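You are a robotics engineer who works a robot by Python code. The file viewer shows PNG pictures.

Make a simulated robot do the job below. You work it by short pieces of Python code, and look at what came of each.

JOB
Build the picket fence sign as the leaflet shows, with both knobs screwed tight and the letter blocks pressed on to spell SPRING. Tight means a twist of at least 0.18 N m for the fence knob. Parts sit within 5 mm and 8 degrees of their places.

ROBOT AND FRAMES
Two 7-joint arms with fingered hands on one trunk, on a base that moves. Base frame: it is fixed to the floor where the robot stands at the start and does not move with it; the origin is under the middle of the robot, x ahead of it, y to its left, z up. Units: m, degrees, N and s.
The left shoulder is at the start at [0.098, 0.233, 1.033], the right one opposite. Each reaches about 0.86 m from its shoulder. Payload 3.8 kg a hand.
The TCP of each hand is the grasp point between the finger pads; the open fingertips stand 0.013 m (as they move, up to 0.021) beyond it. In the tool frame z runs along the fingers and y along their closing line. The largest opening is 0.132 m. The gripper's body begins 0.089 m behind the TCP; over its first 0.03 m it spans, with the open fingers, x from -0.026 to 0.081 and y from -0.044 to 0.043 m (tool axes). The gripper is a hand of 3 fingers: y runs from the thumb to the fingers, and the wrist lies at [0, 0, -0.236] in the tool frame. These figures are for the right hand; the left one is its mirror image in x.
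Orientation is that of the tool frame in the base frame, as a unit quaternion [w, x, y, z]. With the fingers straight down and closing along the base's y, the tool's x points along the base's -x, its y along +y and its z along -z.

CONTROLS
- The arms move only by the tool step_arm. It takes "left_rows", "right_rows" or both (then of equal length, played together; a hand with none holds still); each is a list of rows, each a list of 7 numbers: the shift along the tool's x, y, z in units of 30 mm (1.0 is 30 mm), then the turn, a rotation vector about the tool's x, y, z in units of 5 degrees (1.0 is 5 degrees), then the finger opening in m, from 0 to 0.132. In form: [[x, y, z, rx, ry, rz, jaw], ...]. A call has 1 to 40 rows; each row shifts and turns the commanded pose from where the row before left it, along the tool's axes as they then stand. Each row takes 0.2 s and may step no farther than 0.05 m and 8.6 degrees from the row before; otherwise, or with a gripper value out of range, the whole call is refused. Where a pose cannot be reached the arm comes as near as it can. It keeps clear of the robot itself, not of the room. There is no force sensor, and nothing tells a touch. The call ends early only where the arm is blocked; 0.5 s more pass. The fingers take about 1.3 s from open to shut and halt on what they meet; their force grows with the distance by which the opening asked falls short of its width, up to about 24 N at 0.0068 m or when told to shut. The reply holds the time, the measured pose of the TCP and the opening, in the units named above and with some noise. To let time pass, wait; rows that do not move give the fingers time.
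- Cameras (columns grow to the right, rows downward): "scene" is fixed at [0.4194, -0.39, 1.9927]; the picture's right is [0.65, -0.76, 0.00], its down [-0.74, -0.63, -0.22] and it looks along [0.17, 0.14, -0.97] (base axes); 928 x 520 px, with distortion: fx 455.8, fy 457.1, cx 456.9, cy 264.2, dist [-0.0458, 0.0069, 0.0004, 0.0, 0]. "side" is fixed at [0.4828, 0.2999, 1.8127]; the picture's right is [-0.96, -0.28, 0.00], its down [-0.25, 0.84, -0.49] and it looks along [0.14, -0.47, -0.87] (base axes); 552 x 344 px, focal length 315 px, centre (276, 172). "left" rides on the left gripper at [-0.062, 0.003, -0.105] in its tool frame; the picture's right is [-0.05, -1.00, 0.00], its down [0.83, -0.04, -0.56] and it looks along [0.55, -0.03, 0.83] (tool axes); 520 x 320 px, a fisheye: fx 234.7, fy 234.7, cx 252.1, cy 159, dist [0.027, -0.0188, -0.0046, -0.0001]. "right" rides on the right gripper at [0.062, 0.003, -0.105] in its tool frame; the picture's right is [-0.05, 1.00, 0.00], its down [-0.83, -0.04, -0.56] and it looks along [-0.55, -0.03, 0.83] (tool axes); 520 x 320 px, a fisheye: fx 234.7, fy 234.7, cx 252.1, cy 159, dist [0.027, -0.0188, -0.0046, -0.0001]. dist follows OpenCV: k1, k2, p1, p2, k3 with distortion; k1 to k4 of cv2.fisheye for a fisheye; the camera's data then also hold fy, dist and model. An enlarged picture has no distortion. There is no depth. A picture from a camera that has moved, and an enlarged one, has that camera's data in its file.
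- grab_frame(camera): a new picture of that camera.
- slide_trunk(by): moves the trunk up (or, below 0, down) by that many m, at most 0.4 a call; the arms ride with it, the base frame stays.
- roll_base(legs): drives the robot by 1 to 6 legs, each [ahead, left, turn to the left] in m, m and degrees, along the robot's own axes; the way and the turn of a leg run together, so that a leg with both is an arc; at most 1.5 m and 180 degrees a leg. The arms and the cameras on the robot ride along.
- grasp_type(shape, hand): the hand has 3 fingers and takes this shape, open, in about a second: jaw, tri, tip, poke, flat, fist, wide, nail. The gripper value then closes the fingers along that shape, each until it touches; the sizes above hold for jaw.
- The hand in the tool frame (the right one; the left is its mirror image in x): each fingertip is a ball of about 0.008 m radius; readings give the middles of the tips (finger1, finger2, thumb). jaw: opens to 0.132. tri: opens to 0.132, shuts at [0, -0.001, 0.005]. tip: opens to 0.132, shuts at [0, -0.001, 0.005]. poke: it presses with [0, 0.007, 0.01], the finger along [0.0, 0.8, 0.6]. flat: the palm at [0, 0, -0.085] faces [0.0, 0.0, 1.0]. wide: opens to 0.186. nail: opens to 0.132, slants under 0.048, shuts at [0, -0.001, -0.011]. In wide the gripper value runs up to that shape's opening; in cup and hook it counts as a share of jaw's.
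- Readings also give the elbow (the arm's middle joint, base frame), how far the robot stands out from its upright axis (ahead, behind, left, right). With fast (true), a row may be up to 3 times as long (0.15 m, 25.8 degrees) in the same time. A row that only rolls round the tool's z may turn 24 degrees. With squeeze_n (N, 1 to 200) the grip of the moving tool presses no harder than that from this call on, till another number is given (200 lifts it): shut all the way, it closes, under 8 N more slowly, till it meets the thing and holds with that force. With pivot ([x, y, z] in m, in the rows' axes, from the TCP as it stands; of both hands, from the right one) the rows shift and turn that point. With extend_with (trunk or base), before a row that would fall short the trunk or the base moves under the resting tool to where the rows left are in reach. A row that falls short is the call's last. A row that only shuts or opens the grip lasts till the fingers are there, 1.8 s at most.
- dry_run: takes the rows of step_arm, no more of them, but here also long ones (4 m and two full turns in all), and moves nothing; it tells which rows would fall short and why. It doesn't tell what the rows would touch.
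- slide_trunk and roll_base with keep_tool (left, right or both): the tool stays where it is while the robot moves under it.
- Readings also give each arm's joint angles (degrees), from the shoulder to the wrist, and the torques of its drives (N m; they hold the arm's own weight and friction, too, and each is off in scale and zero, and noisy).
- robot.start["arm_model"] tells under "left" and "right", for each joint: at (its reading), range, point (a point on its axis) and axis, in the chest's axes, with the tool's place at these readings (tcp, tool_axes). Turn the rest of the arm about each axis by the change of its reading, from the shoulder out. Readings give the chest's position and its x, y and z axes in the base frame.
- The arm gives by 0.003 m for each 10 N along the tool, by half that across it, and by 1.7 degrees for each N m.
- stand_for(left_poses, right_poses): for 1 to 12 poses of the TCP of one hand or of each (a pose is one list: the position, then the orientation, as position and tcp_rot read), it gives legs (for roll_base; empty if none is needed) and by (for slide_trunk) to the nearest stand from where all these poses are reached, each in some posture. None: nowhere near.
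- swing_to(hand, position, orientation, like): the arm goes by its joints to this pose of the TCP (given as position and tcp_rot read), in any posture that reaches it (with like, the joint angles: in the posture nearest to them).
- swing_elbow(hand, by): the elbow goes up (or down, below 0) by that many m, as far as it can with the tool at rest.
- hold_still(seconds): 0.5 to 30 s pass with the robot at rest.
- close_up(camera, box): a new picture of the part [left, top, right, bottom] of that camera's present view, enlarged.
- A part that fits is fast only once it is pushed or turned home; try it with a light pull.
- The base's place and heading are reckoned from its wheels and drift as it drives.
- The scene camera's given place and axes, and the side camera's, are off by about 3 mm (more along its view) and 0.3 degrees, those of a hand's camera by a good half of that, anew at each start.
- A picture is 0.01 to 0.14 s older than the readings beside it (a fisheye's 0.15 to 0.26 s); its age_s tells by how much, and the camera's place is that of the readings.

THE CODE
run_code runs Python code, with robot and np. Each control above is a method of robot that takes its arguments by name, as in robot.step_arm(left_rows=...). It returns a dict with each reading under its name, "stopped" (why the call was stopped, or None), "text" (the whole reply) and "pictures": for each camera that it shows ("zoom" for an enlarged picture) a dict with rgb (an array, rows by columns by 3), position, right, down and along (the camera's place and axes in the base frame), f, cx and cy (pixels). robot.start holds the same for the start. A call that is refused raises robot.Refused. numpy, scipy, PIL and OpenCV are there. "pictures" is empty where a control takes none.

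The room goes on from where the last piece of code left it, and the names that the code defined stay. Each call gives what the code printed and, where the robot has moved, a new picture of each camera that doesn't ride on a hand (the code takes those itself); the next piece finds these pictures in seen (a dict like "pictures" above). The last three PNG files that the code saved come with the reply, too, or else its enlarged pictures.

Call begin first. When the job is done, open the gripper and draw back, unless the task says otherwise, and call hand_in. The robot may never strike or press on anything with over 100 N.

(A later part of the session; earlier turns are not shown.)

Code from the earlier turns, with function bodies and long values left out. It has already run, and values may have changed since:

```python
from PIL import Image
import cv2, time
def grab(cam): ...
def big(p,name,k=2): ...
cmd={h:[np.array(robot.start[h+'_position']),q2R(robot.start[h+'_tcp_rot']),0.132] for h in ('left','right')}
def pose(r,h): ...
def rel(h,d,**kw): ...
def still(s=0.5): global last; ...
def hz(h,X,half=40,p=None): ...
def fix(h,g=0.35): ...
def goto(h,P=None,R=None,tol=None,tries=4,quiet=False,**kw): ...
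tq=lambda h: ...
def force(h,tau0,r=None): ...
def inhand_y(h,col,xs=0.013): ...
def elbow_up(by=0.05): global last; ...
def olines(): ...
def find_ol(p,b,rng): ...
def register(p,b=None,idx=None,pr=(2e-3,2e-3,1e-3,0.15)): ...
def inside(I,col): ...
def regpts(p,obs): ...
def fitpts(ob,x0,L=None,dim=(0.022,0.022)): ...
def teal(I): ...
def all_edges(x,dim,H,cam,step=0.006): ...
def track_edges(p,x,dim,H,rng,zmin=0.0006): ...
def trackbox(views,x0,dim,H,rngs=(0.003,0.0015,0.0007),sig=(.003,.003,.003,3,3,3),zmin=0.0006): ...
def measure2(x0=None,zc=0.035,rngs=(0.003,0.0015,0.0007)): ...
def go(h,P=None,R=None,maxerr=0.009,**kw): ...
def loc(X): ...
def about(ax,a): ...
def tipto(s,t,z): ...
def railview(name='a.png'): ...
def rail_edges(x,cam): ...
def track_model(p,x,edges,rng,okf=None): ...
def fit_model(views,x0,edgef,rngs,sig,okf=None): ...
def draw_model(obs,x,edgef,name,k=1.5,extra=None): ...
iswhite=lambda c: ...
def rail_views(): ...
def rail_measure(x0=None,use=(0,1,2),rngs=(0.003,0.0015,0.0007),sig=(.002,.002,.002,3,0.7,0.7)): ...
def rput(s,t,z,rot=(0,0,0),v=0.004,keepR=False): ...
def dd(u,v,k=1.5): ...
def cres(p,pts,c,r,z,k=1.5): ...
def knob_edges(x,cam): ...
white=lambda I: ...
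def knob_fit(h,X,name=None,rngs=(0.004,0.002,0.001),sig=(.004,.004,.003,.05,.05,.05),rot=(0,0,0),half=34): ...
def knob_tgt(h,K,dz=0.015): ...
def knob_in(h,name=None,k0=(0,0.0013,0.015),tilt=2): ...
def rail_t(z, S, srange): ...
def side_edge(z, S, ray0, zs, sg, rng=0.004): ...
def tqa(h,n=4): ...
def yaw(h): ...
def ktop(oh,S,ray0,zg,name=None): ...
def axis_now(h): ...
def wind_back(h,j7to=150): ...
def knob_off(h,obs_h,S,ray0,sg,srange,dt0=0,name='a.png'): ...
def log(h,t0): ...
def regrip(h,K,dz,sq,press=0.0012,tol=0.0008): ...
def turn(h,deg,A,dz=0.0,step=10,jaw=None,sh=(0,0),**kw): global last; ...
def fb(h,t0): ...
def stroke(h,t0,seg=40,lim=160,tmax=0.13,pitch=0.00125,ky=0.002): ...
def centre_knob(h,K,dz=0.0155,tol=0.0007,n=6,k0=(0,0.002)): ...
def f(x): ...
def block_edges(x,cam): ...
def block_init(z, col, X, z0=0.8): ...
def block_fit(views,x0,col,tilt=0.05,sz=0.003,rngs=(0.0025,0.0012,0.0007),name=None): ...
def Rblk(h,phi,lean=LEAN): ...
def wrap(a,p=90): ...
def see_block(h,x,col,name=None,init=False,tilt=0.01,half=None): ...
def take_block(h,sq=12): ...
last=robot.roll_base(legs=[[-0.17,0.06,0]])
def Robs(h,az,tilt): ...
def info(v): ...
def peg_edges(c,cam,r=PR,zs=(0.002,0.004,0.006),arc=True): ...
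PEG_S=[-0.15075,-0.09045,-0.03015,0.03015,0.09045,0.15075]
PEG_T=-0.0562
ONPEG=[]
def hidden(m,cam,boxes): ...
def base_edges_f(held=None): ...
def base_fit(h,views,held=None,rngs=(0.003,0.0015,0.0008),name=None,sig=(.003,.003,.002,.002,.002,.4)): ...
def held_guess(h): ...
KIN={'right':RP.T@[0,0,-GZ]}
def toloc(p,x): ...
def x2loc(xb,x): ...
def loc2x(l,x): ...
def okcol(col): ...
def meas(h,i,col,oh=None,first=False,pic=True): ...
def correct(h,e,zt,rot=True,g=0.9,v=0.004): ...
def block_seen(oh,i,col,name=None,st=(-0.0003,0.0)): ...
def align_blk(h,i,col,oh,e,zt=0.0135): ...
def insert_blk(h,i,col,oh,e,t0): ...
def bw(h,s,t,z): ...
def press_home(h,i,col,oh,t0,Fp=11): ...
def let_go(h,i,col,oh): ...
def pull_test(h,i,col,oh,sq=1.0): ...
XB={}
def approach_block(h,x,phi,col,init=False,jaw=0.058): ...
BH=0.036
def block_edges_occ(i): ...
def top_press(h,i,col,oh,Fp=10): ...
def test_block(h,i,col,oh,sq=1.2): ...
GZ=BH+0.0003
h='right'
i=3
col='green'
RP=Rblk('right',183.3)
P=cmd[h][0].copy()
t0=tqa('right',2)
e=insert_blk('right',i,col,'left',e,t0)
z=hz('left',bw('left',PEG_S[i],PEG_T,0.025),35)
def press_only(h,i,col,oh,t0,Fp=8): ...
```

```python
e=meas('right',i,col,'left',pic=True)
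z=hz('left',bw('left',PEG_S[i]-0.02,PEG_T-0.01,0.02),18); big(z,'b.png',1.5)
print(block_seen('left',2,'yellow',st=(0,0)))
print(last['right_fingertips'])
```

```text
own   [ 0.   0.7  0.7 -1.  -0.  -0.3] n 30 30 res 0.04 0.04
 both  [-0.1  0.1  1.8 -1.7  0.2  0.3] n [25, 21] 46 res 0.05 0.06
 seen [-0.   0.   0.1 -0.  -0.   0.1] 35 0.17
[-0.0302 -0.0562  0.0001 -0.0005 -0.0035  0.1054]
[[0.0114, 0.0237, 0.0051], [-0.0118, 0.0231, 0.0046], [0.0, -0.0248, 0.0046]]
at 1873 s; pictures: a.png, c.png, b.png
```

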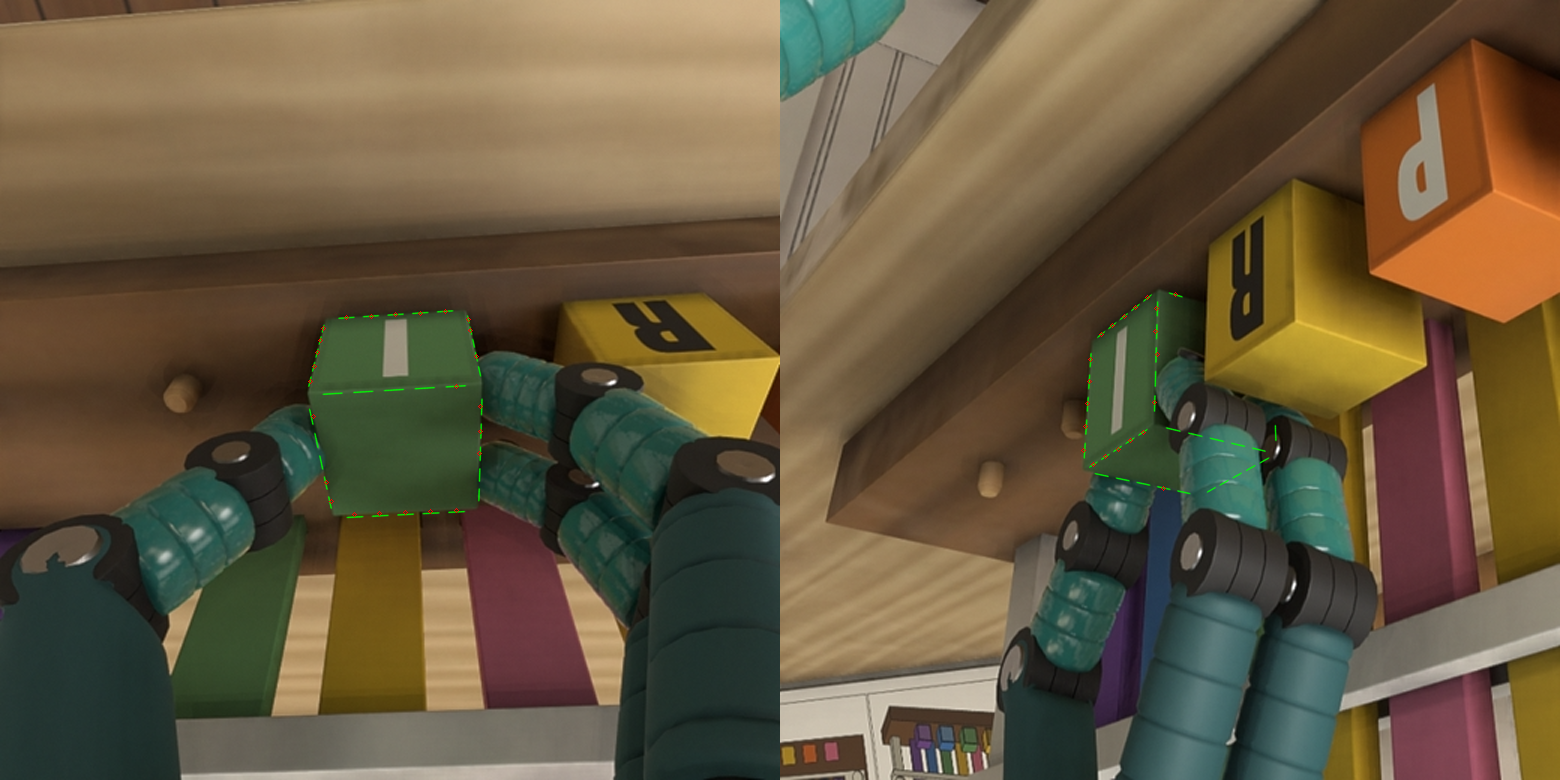

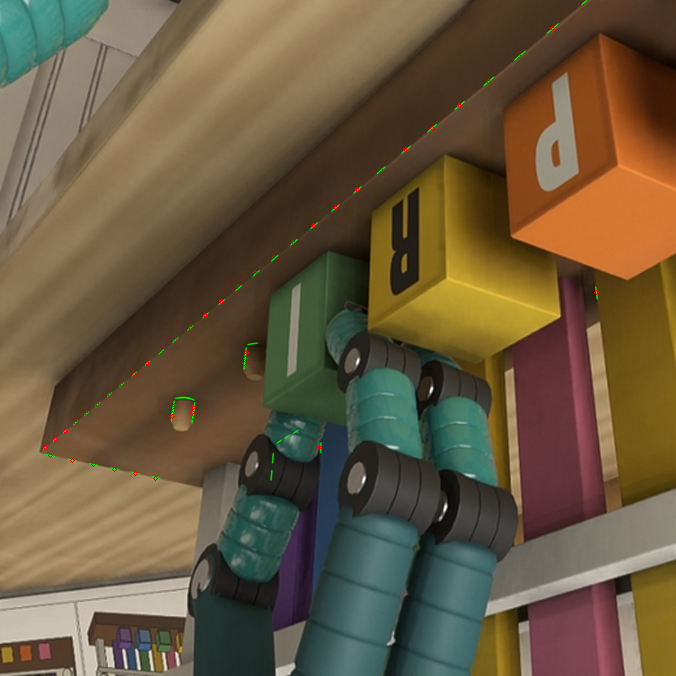

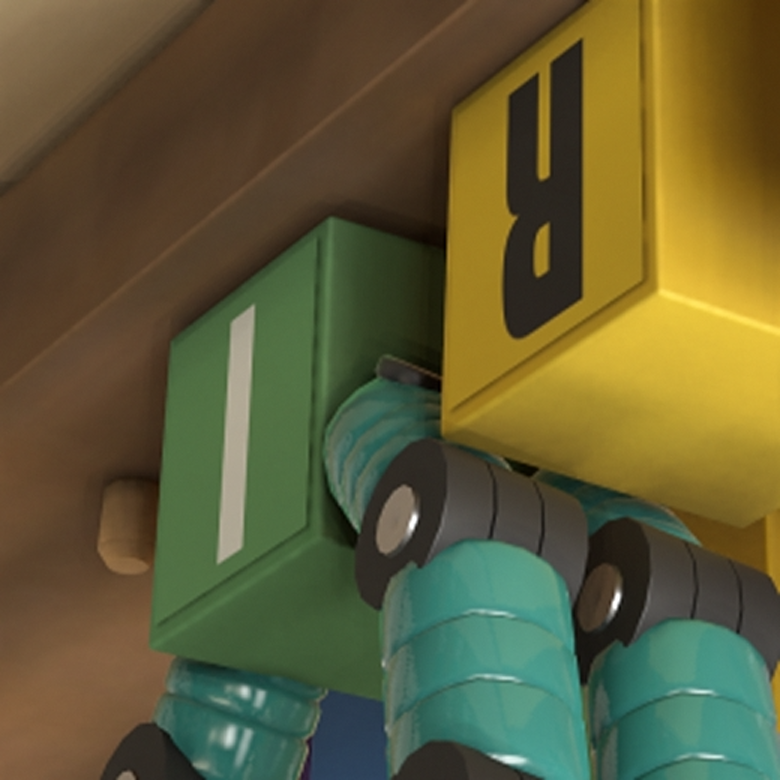

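```python
h='right'
go(h,jaw=0.0,squeeze_n=1.2,quiet=True); still(1.0); print(last['right_gripper_width'],force(h,t0).round(1)); block_seen('left',i,col,st=(0,0))
for it in range(2):
    rel(h,[0,0,0.0015],quiet=True); still(0.5); print(force(h,t0).round(1),pose(last,h)[0],last['right_gripper_width'],end=''); block_seen('left',i,col,st=(0,0))
```

```text
0.0325 [ 1.2  1.6 -1.9]
 seen [-0.   0.   2.5 -0.  -0.   0.3] 16 0.11
[ 0.6 -0.   0.1] [ 0.506  -0.125   0.8685] 0.0329 seen [-0.   0.   3.6 -0.  -0.  -0.3] 17 0.29
[0.3 0.  0.2] [ 0.507  -0.1246  0.8702] 0.0329 seen [-0.   0.   4.9 -0.  -0.  -0.2] 15 0.12
at 1876 s; pictures: scene, side, 4436_zoom.png, 4440_zoom.png, 4444_zoom.png
```

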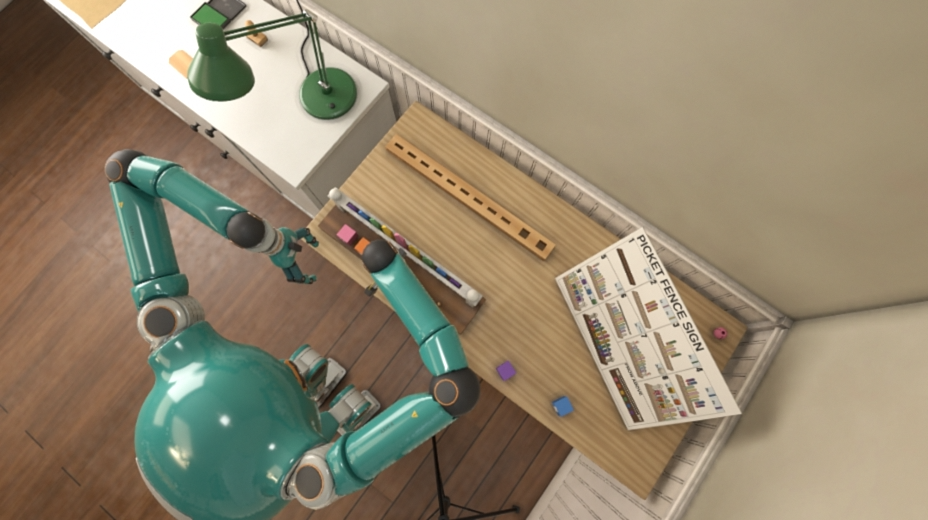

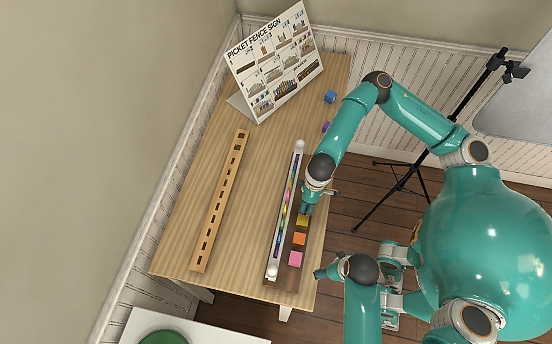

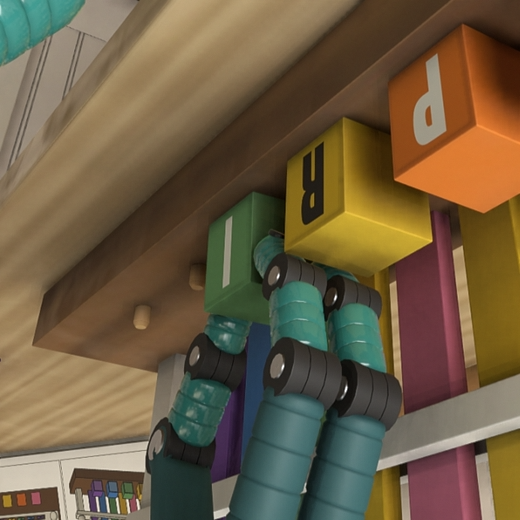

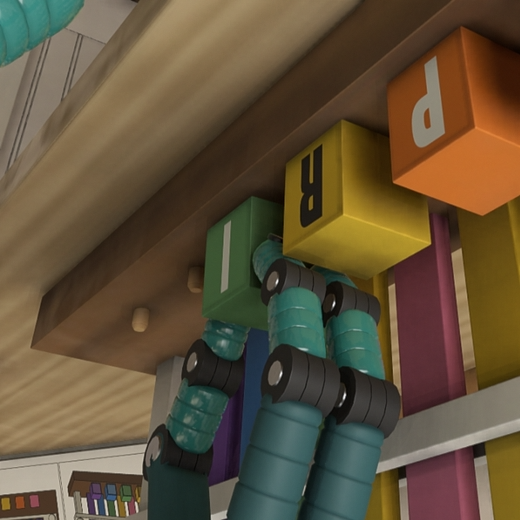

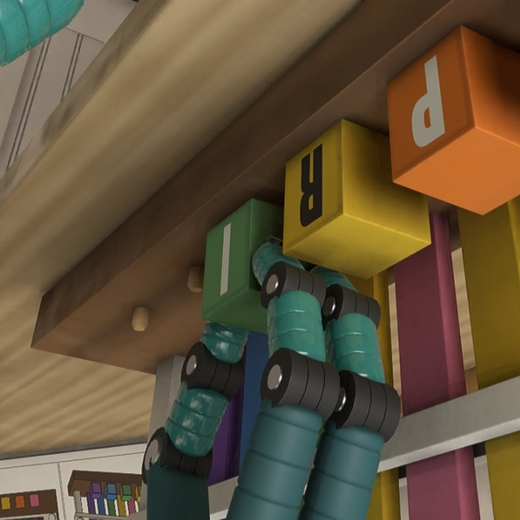

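```python
go(h,jaw=0.039,quiet=True); still(0.7); print(last['right_gripper_width'],force(h,t0).round(1)); block_seen('left',i,col,st=(0,0))
rel(h,[0,0,0.010],v=0.004,quiet=True); go(h,jaw=0.046,quiet=True); still(0.5); fix(h,0.7)
goto(h,cmd[h][0]+[-0.002,0,0.016],v=0.008); block_seen('left',i,col,'a.png',st=(0,0))
go(h,jaw=0.046,squeeze_n=16,quiet=True)
l=top_press(h,i,col,'left')
```

```text
0.0378 [-0.3  1.1 -0.6]
 seen [ 0.  -0.   0.7  0.   0.   1.4] 22 0.19
right t=1881 [ 0.504  -0.1246  0.8966] err [0.3 0.6 1.7] rot [0. 0. 0.] w 0.0457 q [138.  51. -89. 100. -74.  82. 164.] lamp 0.154
 seen [ 0.  -0.   0.7  0.   0.   1.5] 31 0.19
right t=1883 [ 0.504  -0.1244  0.8967] err [-0.4  0.3  1.1] rot [-0.2 -0.2 -0.2] w 0.0457 q [139.  50. -90.  98. -72.  83. 162.] lamp 0.154
right t=1887 [ 0.5036 -0.1231  0.8878] err [-0.8  1.6  0.2] rot [-0.  -0.3 -0. ] w 0.0045 q [138.  50. -90.  98. -72.  82. 162.] lamp 0.154
F [-0.   0.2 -2.1] [ 0.5053 -0.1234  0.8828] seen [ 0.  -0.   0.7  0.   0.   1.5] 25 0.15
F [-1.2 -1.1 -4.1] [ 0.5049 -0.1235  0.8827] seen [ 0.  -0.   0.8  0.   0.   1.1] 24 0.11
F [ 0.8 -1.6 -7.2] [ 0.5051 -0.1233  0.8829] seen [ 0.  -0.   0.9  0.   0.   1.1] 23 0.11
F [  1.6  -1.2 -10.6] [ 0.5052 -0.1231  0.8825] seen [ 0.  -0.   1.2  0.   0.   1.4] 22 0.21
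 seen [ 0.  -0.   1.1  0.   0.   1.1] 36 0.11
at 1896 s; pictures: scene, side, a.png, b.png
```

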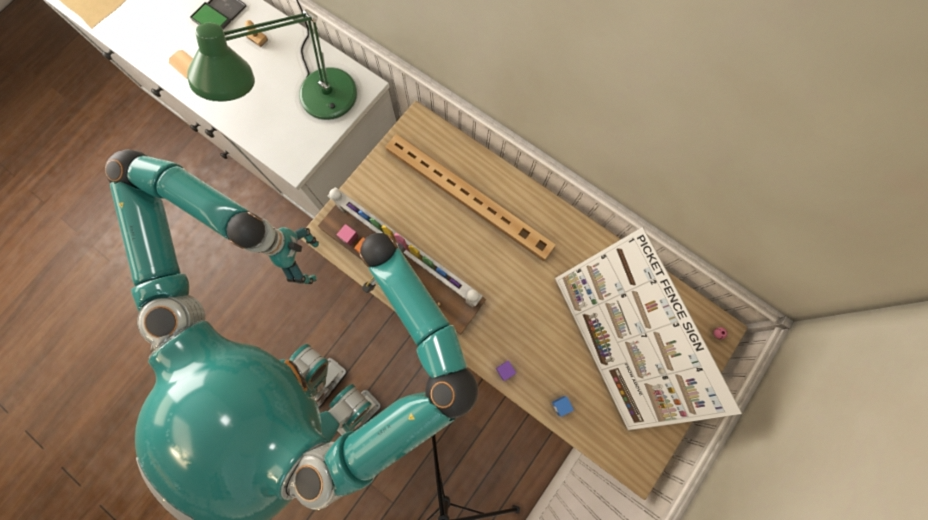

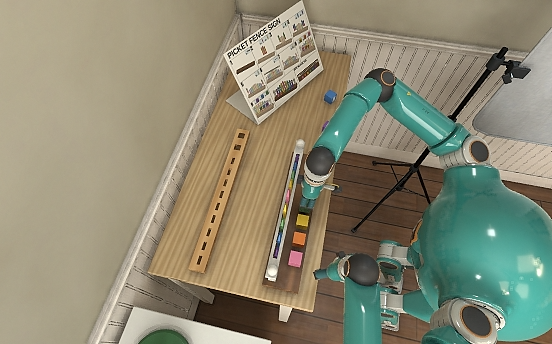

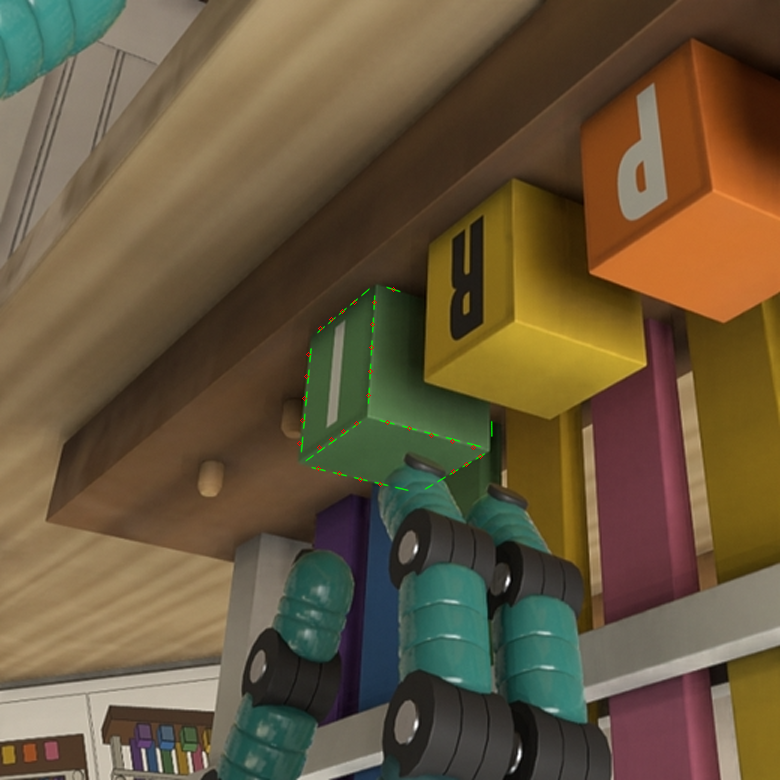

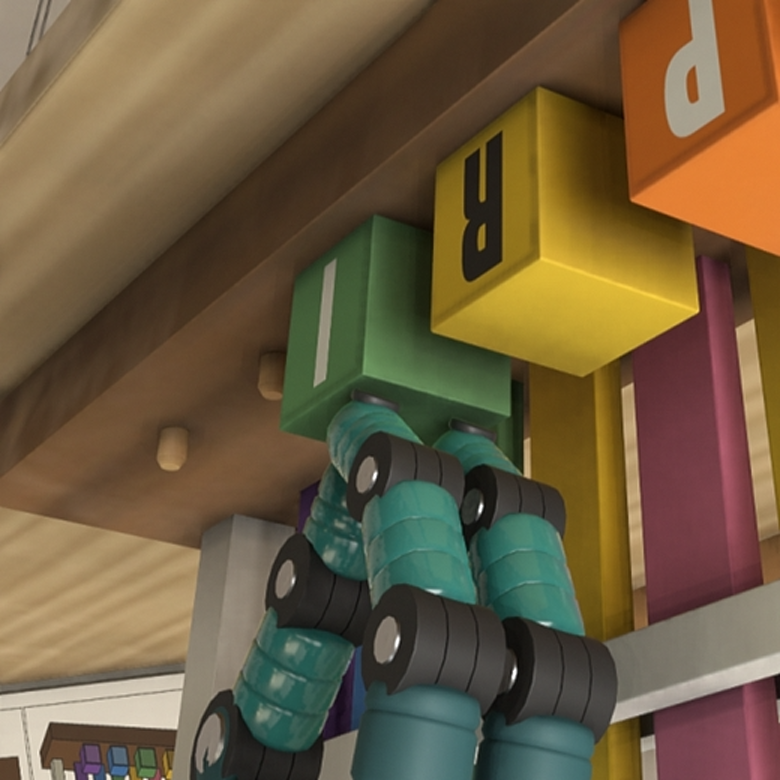

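```python
def test2(h,i,col,oh,sq=1.2,dz=0.0018,jaw=0.040,keep=False):
    Rp=Rblk(h,183.3); goto(h,bw(h,PEG_S[i],PEG_T,BH+0.024),Rp,jaw=0.047,v=0.008,quiet=True); go(h,jaw=jaw,quiet=True); still(0.5)
    if i in ONPEG: ONPEG.remove(i)
    x=np.r_[bw(h,PEG_S[i],PEG_T,0.0005),0,0,3.3]; ztop=bw(h,PEG_S[i],PEG_T,BH+0.0005)[2]
    for it in range(5):
        x=see_block(h,x,col); P,R=pose(last,h); e=np.r_[x[:2],ztop+0.018]-P
        if np.linalg.norm(e[:2])<0.0013 and abs(e[2])<0.004: break
        go(h,cmd[h][0]+e*[.6,.6,.8],quiet=True); still(0.5)
    t0=tqa(h,2); go(h,cmd[h][0]+e*[.5,.5,1]+[0,0,-0.018+dz+0.001],v=0.004,quiet=True); still(0.5)
    for it in range(4):
        x=see_block(h,x,col); P,R=pose(last,h); e=np.r_[x[:2],ztop+dz]-P; F=force(h,t0); print('  off',(e*1e3).round(1),F.round(1),last[h+'_gripper_width'])
        if F[2]<-1.5: rel(h,[0,0,0.0012],quiet=True); still(0.5); continue
        if abs(e[2])<0.001: break
        go(h,cmd[h][0]+e*0.6,quiet=True); still(0.5)
    l0=block_seen(oh,i,col,st=(0,0)); t1=tqa(h,3); go(h,jaw=0.0,squeeze_n=sq,quiet=True); still(1.0); ok=True; Fs=[]
    print('shut',pose(last,h)[0],last[h+'_gripper_width'],force(h,t1).round(1))
    for it in range(2):
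        rel(h,[0,0,0.0016],quiet=True); ta=tqa(h,3); F=force(h,t1+tq(h)-ta); Fs.append(F[2]); print(F.round(1),pose(last,h)[0],last[h+'_gripper_width'],end=''); l=block_seen(oh,i,col,st=(0,0))
        if l[2]-l0[2]>0.001: ok=False; break
    print(col,'FAST' if ok else 'LOOSE','pull',np.round(Fs,1))
    if ok and not keep: let_go(h,i,col,oh)
    return ok
ok=test2('right',3,'green','left')
```

```text
block [ 0.5055 -0.1252  0.8303  0.0005 -0.0034  3.7026] res 0.034 n 35
 block [ 0.505  -0.1251  0.8323  0.0006 -0.0066  3.6271] res 0.045 n 35
 block [ 0.5052 -0.1246  0.8305  0.0007 -0.0096  3.5462] res 0.045 n 35
  off [-1.4 -0.2 -2.2] [-0.2 -0.  -0.1] 0.0391
 block [ 0.5048 -0.1242  0.8311  0.0013 -0.0126  3.3516] res 0.040 n 35
  off [-0.   1.  -0.1] [-0.   0.1 -0.6] 0.0393
 seen [ 0.  -0.   1.2  0.   0.   0.4] 20 0.06
shut [ 0.5048 -0.1247  0.8699] 0.0324 [-0.  -1.7  0.3]
[-0.3 -3.2  1.2] [ 0.5047 -0.1255  0.8706] 0.0327 seen [ 0.  -0.   1.2  0.   0.   1. ] 21 0.13
[-0.5 -3.1  1.4] [ 0.5048 -0.1257  0.8723] 0.0327 seen [ 0. -0.  1.  0.  0.  1.] 20 0.16
green FAST pull [1.2 1.4]
right t=1916 [ 0.5016 -0.1256  0.9119] err [-0.2  0.3 -1.6] rot [-0.  0. -0.] w 0.0474 q [140.  52. -89. 101. -73.  83. 164.] lamp 0.154
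 seen [ 0.  -0.   1.1  0.   0.   1. ] 34 0.13
at 1915 s; pictures: scene, side, a.png
```

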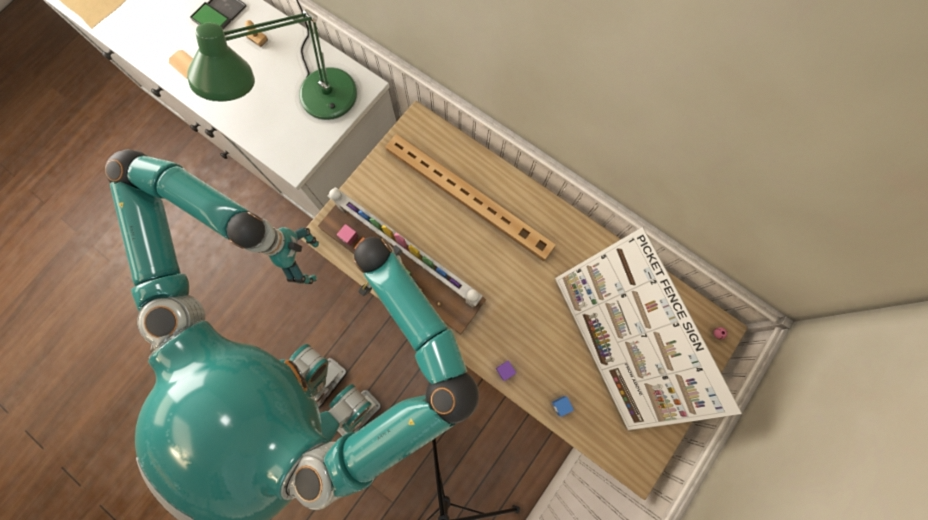

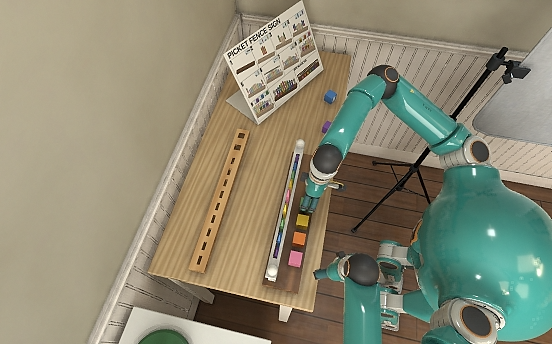

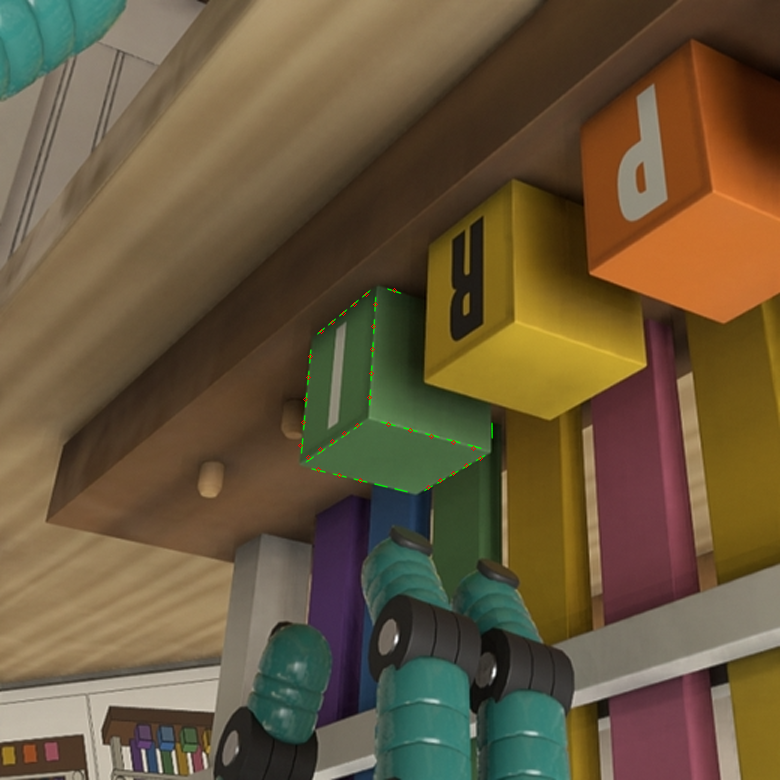

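```python
h='right'
goto(h,bw(h,PEG_S[3]+0.01,PEG_T-0.010,0.11),RP,v=0.015,quiet=True)
goto(h,bw(h,0.27,PEG_T-0.015,0.11),RP,v=0.025,jaw=0.058)
goto('left',[0.388,0.0,0.90],v=0.015)
xb=XB['blue'].copy(); phib=154.1
goto(h,[0.51,-0.56,0.94],Rblk(h,170),v=0.025)
GZ0=GZ; GZ=BH+0.002
xb,phib=approach_block('right',xb,phib,'blue',init=True)
p=grab('right'); Image.fromarray(cv2.resize(p['rgb'],None,fx=2,fy=2,interpolation=cv2.INTER_CUBIC)).save('b.png')
```

```text
right t=1920 [ 0.5041 -0.3662  0.9413] err [ 1.1 -1.2 -0.3] rot [-0.1  0.  -0.1] w 0.0573 q [137.  88. -88. 109. -73.  90. 136.] lamp 0.155
left t=1922 [ 0.3879 -0.0002  0.9002] err [-0.1 -0.2  0.2] rot [-0.1  0.1 -0. ] w 0.0697 q [127.  74. -71. 136. -78.  77. 128.] lamp 0.113
right t=1924 [ 0.5096 -0.5596  0.9397] err [-0.4  0.4 -0.3] rot [-0.2 -0.2 -0. ] w 0.0573 q [130. 103. -88.  92. -77.  93. 117.] lamp 0.113
right t=1926 [ 0.5248 -0.6442  0.8828] err [1.8 1.7 0.6] rot [ 0.1 -0.   0.1] w 0.0573 q [121. 102. -91.  78. -78.  84. 118.] lamp 0.113
 block [  0.5228  -0.6425   0.7987   0.0001  -0.0031 -25.4382] res 0.070 n 33
right t=1928 [ 0.5216 -0.6432  0.856 ] err [-1.2 -0.7 -0.7] rot [-0.1  0.   0.1] w 0.0573 q [118. 102. -92.  80. -78.  80. 119.] lamp 0.113
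 block [  0.5229  -0.6426   0.7984   0.0005  -0.0058 -25.5469] res 0.051 n 35
 block [  0.5221  -0.6429   0.7981   0.0005  -0.0083 -25.5495] res 0.042 n 35
  off [-0.  -0.4  0.6] yaw -0.0
at 1930 s; pictures: scene, side, a.png, b.png
```

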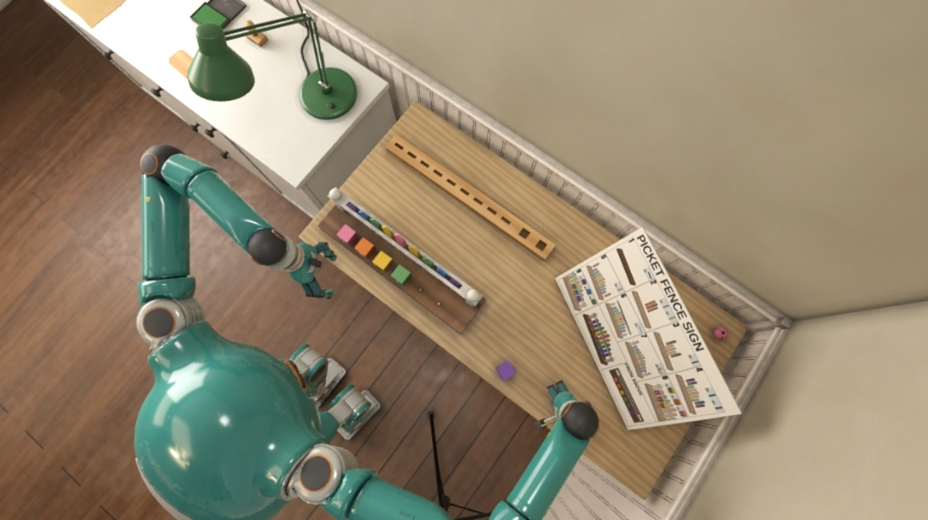

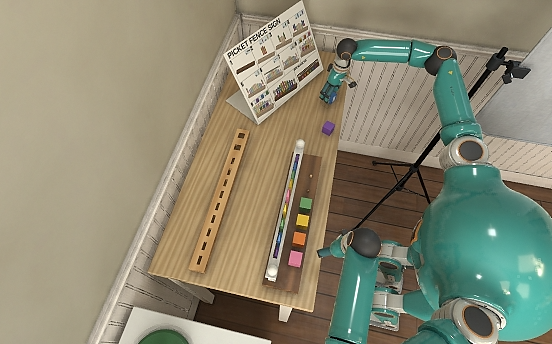

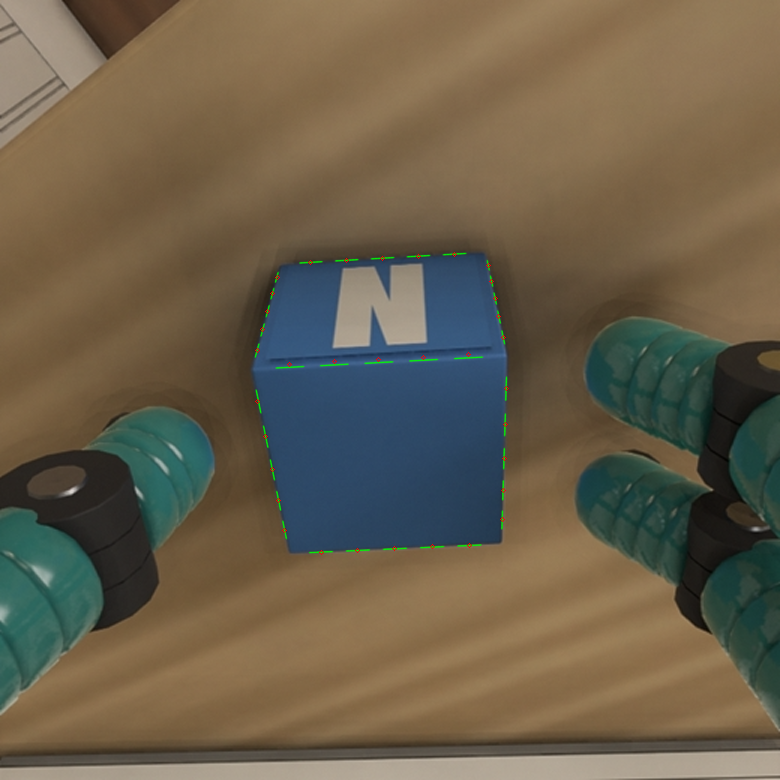

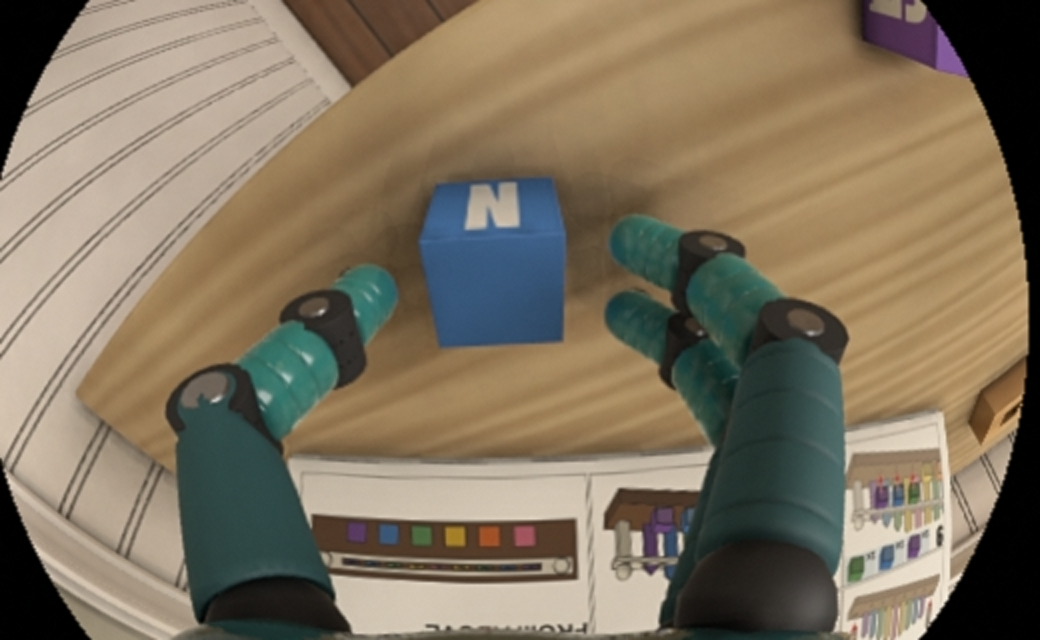

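```python
h='right'; i=4; col='blue'
take_block('right',sq=14); KIN['right']=Rblk('right',phib).T@[0,0,-GZ]
P=cmd[h][0].copy(); P[2]=0.93
goto(h,P,v=0.015,quiet=True)
goto(h,[0.505,-0.45,0.94],RP,v=0.02,w=7)
goto(h,bw(h,0.27,PEG_T-0.012,0.10),RP,v=0.02)
goto(h,bw(h,PEG_S[i]+0.01,PEG_T-0.006,0.10),RP,v=0.02)
goto(h,bw(h,PEG_S[i]+0.005,PEG_T,GZ+0.035),RP,v=0.01)
e=meas('right',i,col,'left',first=True)
```

```text
w 0.0315 0.0315 [ 0.  -0.1  0.2] [[0.0119, 0.0242, 0.005], [-0.0117, 0.0235, 0.0057], [-0.0001, -0.0241, 0.0033]]
right t=1939 [ 0.5022 -0.4489  0.9407] err [-2.8  1.1  0.7] rot [-0.1  0.4  0.1] w 0.0315 q [129.  97. -82. 105. -75.  92. 123.] lamp 0.113
right t=1941 [ 0.508  -0.3645  0.9316] err [2.  0.3 0. ] rot [ 0.3 -0.2  0. ] w 0.0315 q [130.  87. -82. 109. -75.  90. 137.] lamp 0.113
right t=1944 [ 0.5046 -0.195   0.9325] err [2.2 0.2 0.9] rot [ 0.1 -0.1  0. ] w 0.0315 q [136.  63. -83. 106. -75.  88. 158.] lamp 0.112
right t=1945 [ 0.5071 -0.1911  0.9044] err [-1.  -1.2 -0.2] rot [ 0.1 -0.1  0. ] w 0.0315 q [133.  62. -84. 106. -77.  86. 159.] lamp 0.112
 own   [ 5.8 -1.5 35.3  0.7 -0.3  0. ] n 29 33 res 0.02 0.03
 both  [ 5.6 -2.  36.4  0.8  0.2  0.5] n [27, 27] 41 res 0.06 0.04
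at 1945 s; pictures: scene, side, b.png, a.png, c.png
```

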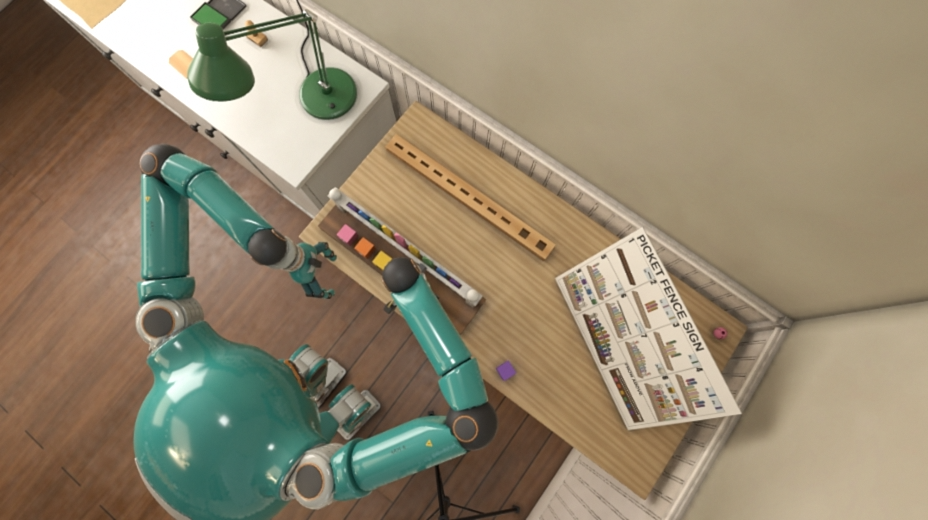

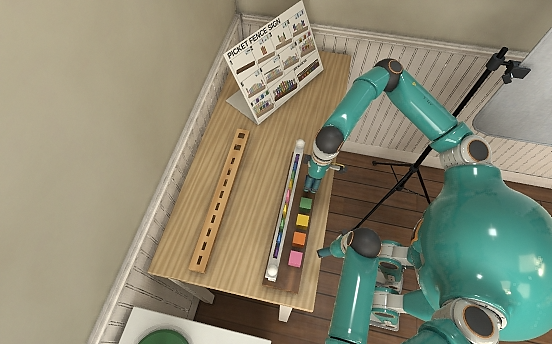

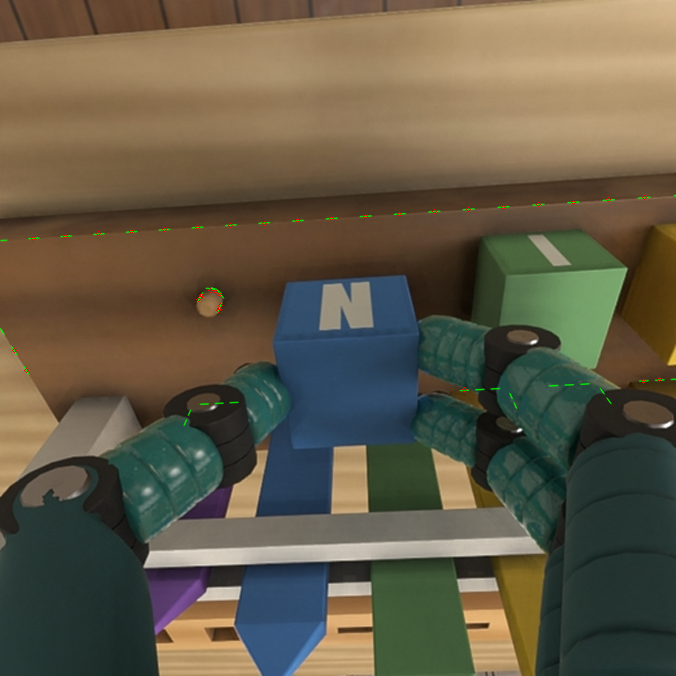

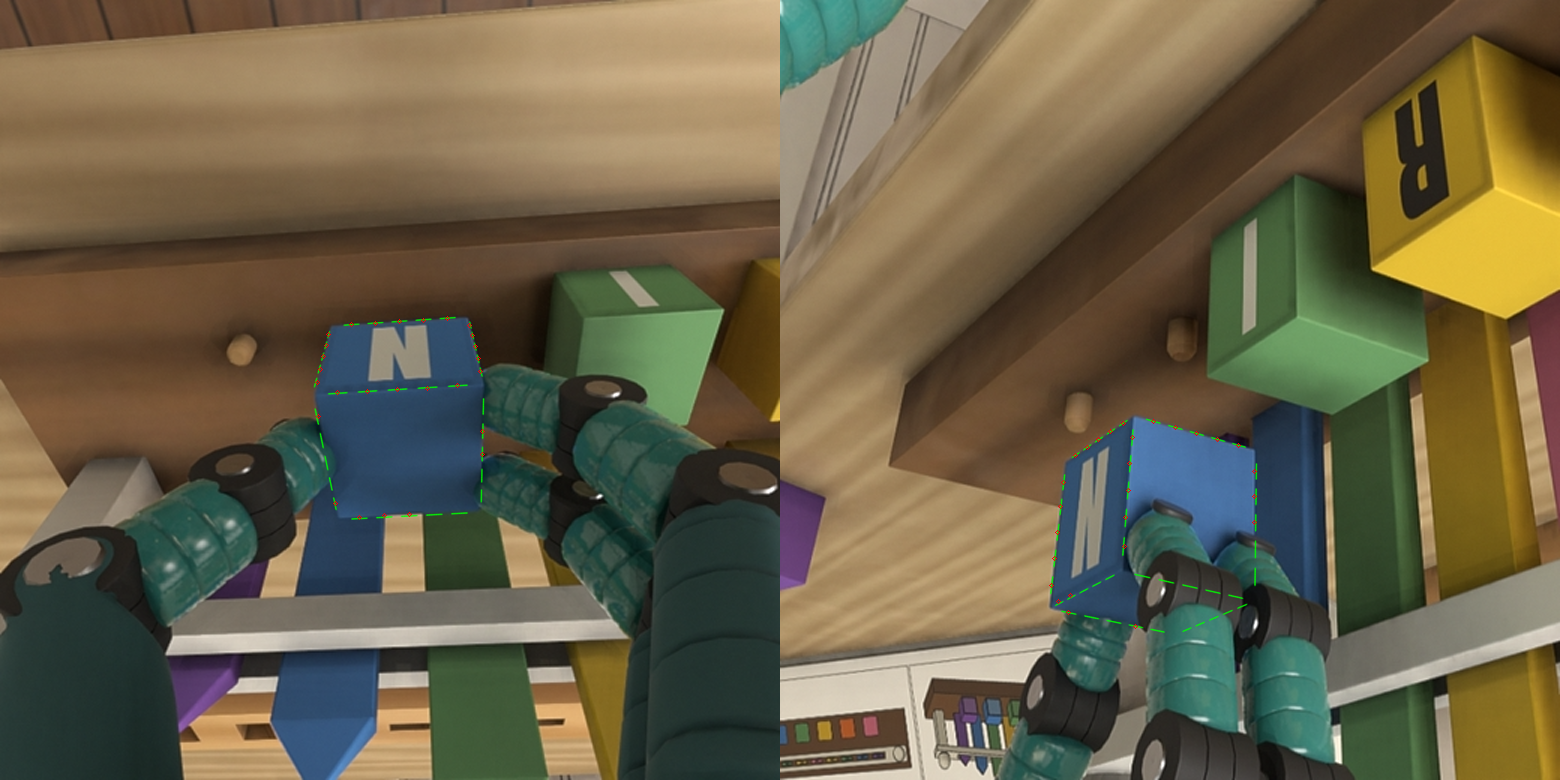

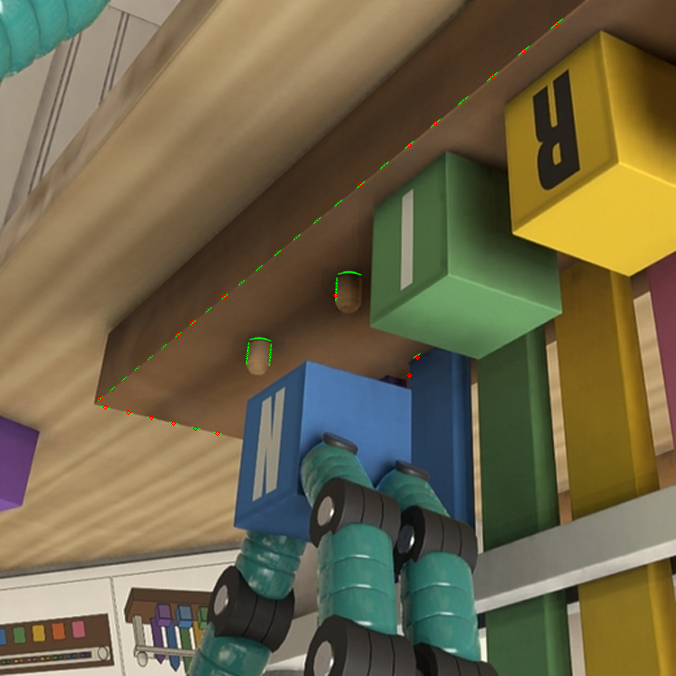

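```python
correct('right',e,0.02); e=meas('right',i,col,'left',pic=False)
e=align_blk('right',i,col,'left',e)
t0=tqa('right',2)
e=insert_blk('right',i,col,'left',e,t0)
print(e,force('right',t0),pose(last,h)[0])
z=hz('left',bw('left',PEG_S[i],PEG_T,0.025),35); big(z,'b.png',1.5)
```

```text
own   [ 3.3  0.8 15.9  0.  -1.1 -0.6] n 28 28 res 0.03 0.04
 both  [ 3.1  0.7 17.   2.8 -0.6  0.2] n [25, 11] 33 res 0.09 0.02
 own   [ 0.7  0.2 14.4  1.2 -0.1 -0.2] n 24 29 res 0.13 0.03
 both  [ 1.  -0.2 15.1  1.3 -1.9 -1.2] n [21, 9] 33 res 0.07 0.03
 own   [ 0.3 -0.2 14.2 -0.   1.4  0.6] n 24 26 res 0.09 0.03
 both  [ 0.5 -0.4 14.6 -0.  -0.1 -0.3] n [21, 7] 33 res 0.04 0.03
F [-0.2 -0.1  0.3] cz 0.8795 0.0315
 own   [-0.6  0.3  9.7  0.  -0.1 -0.5] n 23 26 res 0.05 0.03
 both  [-0.7  0.1 10.  -0.   0.1  0. ] n [21, 10] 33 res 0.05 0.02
F [-0.3  1.1 -1.4] cz 0.8773 0.0315
 own   [-0.6  0.3  7.7  0.1  0.9  0.7] n 25 28 res 0.08 0.03
 both  [-0.5  0.4  7.3  0.   0.9  0.6] n [23, 8] 33 res 0.11 0.03
F [-0.1  0.2  0.4] cz 0.8755 0.0315
 own   [ 0.4  0.8  3.3 -3.8  1.3  0.3] n 28 29 res 0.02 0.05
 both  [ 0.3  0.9  4.7 -0.1  1.3  0.7] n [22, 10] 33 res 0.11 0.03
F [-0.5  1.8 -0.7] cz 0.8737 0.0315
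 own   [-0.1  0.9  3.8  0.9  0.8  0.9] n 22 29 res 0.09 0.04
 both  [ 0.1  0.4  4.5  0.7 -0.7 -0.4] n [21, 7] 33 res 0.06 0.03
F [-0.6  1.  -0.2] cz 0.8719 0.0315
 own   [-0.7  2.1  1.1  2.   1.7  0.9] n 22 28 res 0.05 0.05
 both  [-1.   2.   1.2  2.1  2.2  1.7] n [20, 9] 33 res 0.06 0.02
F [ 0.   0.3 -2. ] cz 0.8701 0.0315
 own   [-0.5  2.3 -0.8  2.4  1.8  1.2] n 22 29 res 0.06 0.04
 both  [-0.2  1.3 -0.2  1.4  1.3  1.4] n [18, 9] 33 res 0.08 0.04
[-0.0002  0.0013 -0.0002  1.4231  1.3036  1.3929] [ 0.034   0.3264 -1.9964] [ 0.511  -0.1846  0.8703]
at 1956 s; pictures: scene, side, b.png
```

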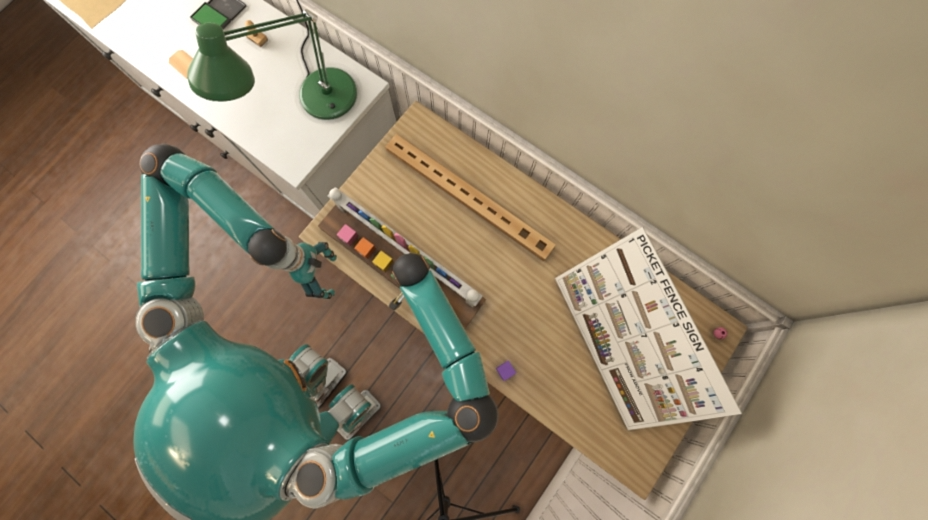

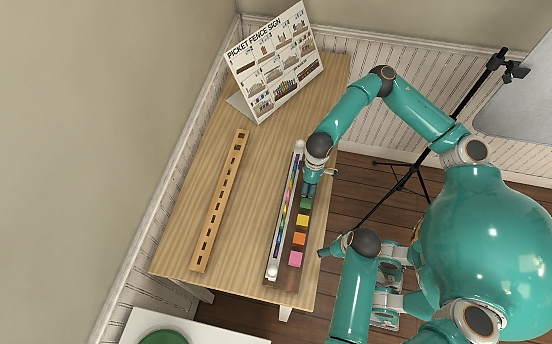

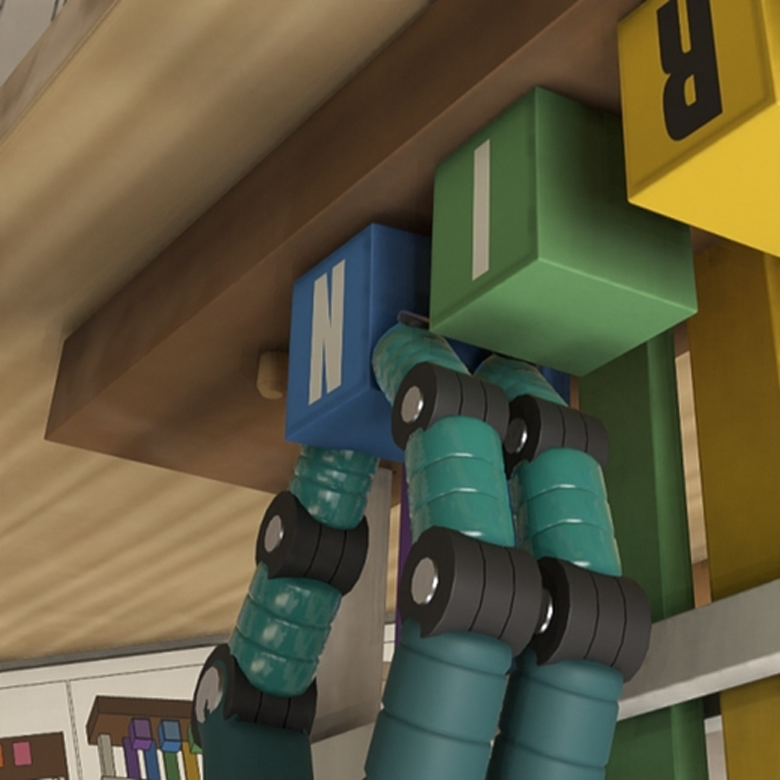

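```python
block_seen('left',i,col,'a.png',st=(0,0))
press_only('right',i,col,'left',t0,Fp=7)
```

```text
seen [-0.   0.   3.2 -0.  -0.   0.8] 16 0.17
F [ 2.5 -0.6 -3.3] [ 0.5109 -0.1847  0.869 ] 0.0315 seen [0.  0.  1.  0.  0.  1.1] 20 0.08
F [ 0.8 -0.1 -3.4] [ 0.5107 -0.1847  0.869 ] 0.0315 seen [ 0.  -0.   1.1  0.   0.   0.5] 22 0.19
F [ 2.   2.2 -7.9] [ 0.5108 -0.1846  0.8687] 0.0315 seen [ 0.  -0.   1.1  0.   0.   1. ] 21 0.12
eased [-0.2 -0.1 -0.8] [ 0.5106 -0.1846  0.8691] [ 0.5113 -0.1845  0.8689] seen [ 0.  -0.   1.   0.   0.   0.8] 22 0.13
at 1961 s; pictures: scene, side, a.png, b.png
```

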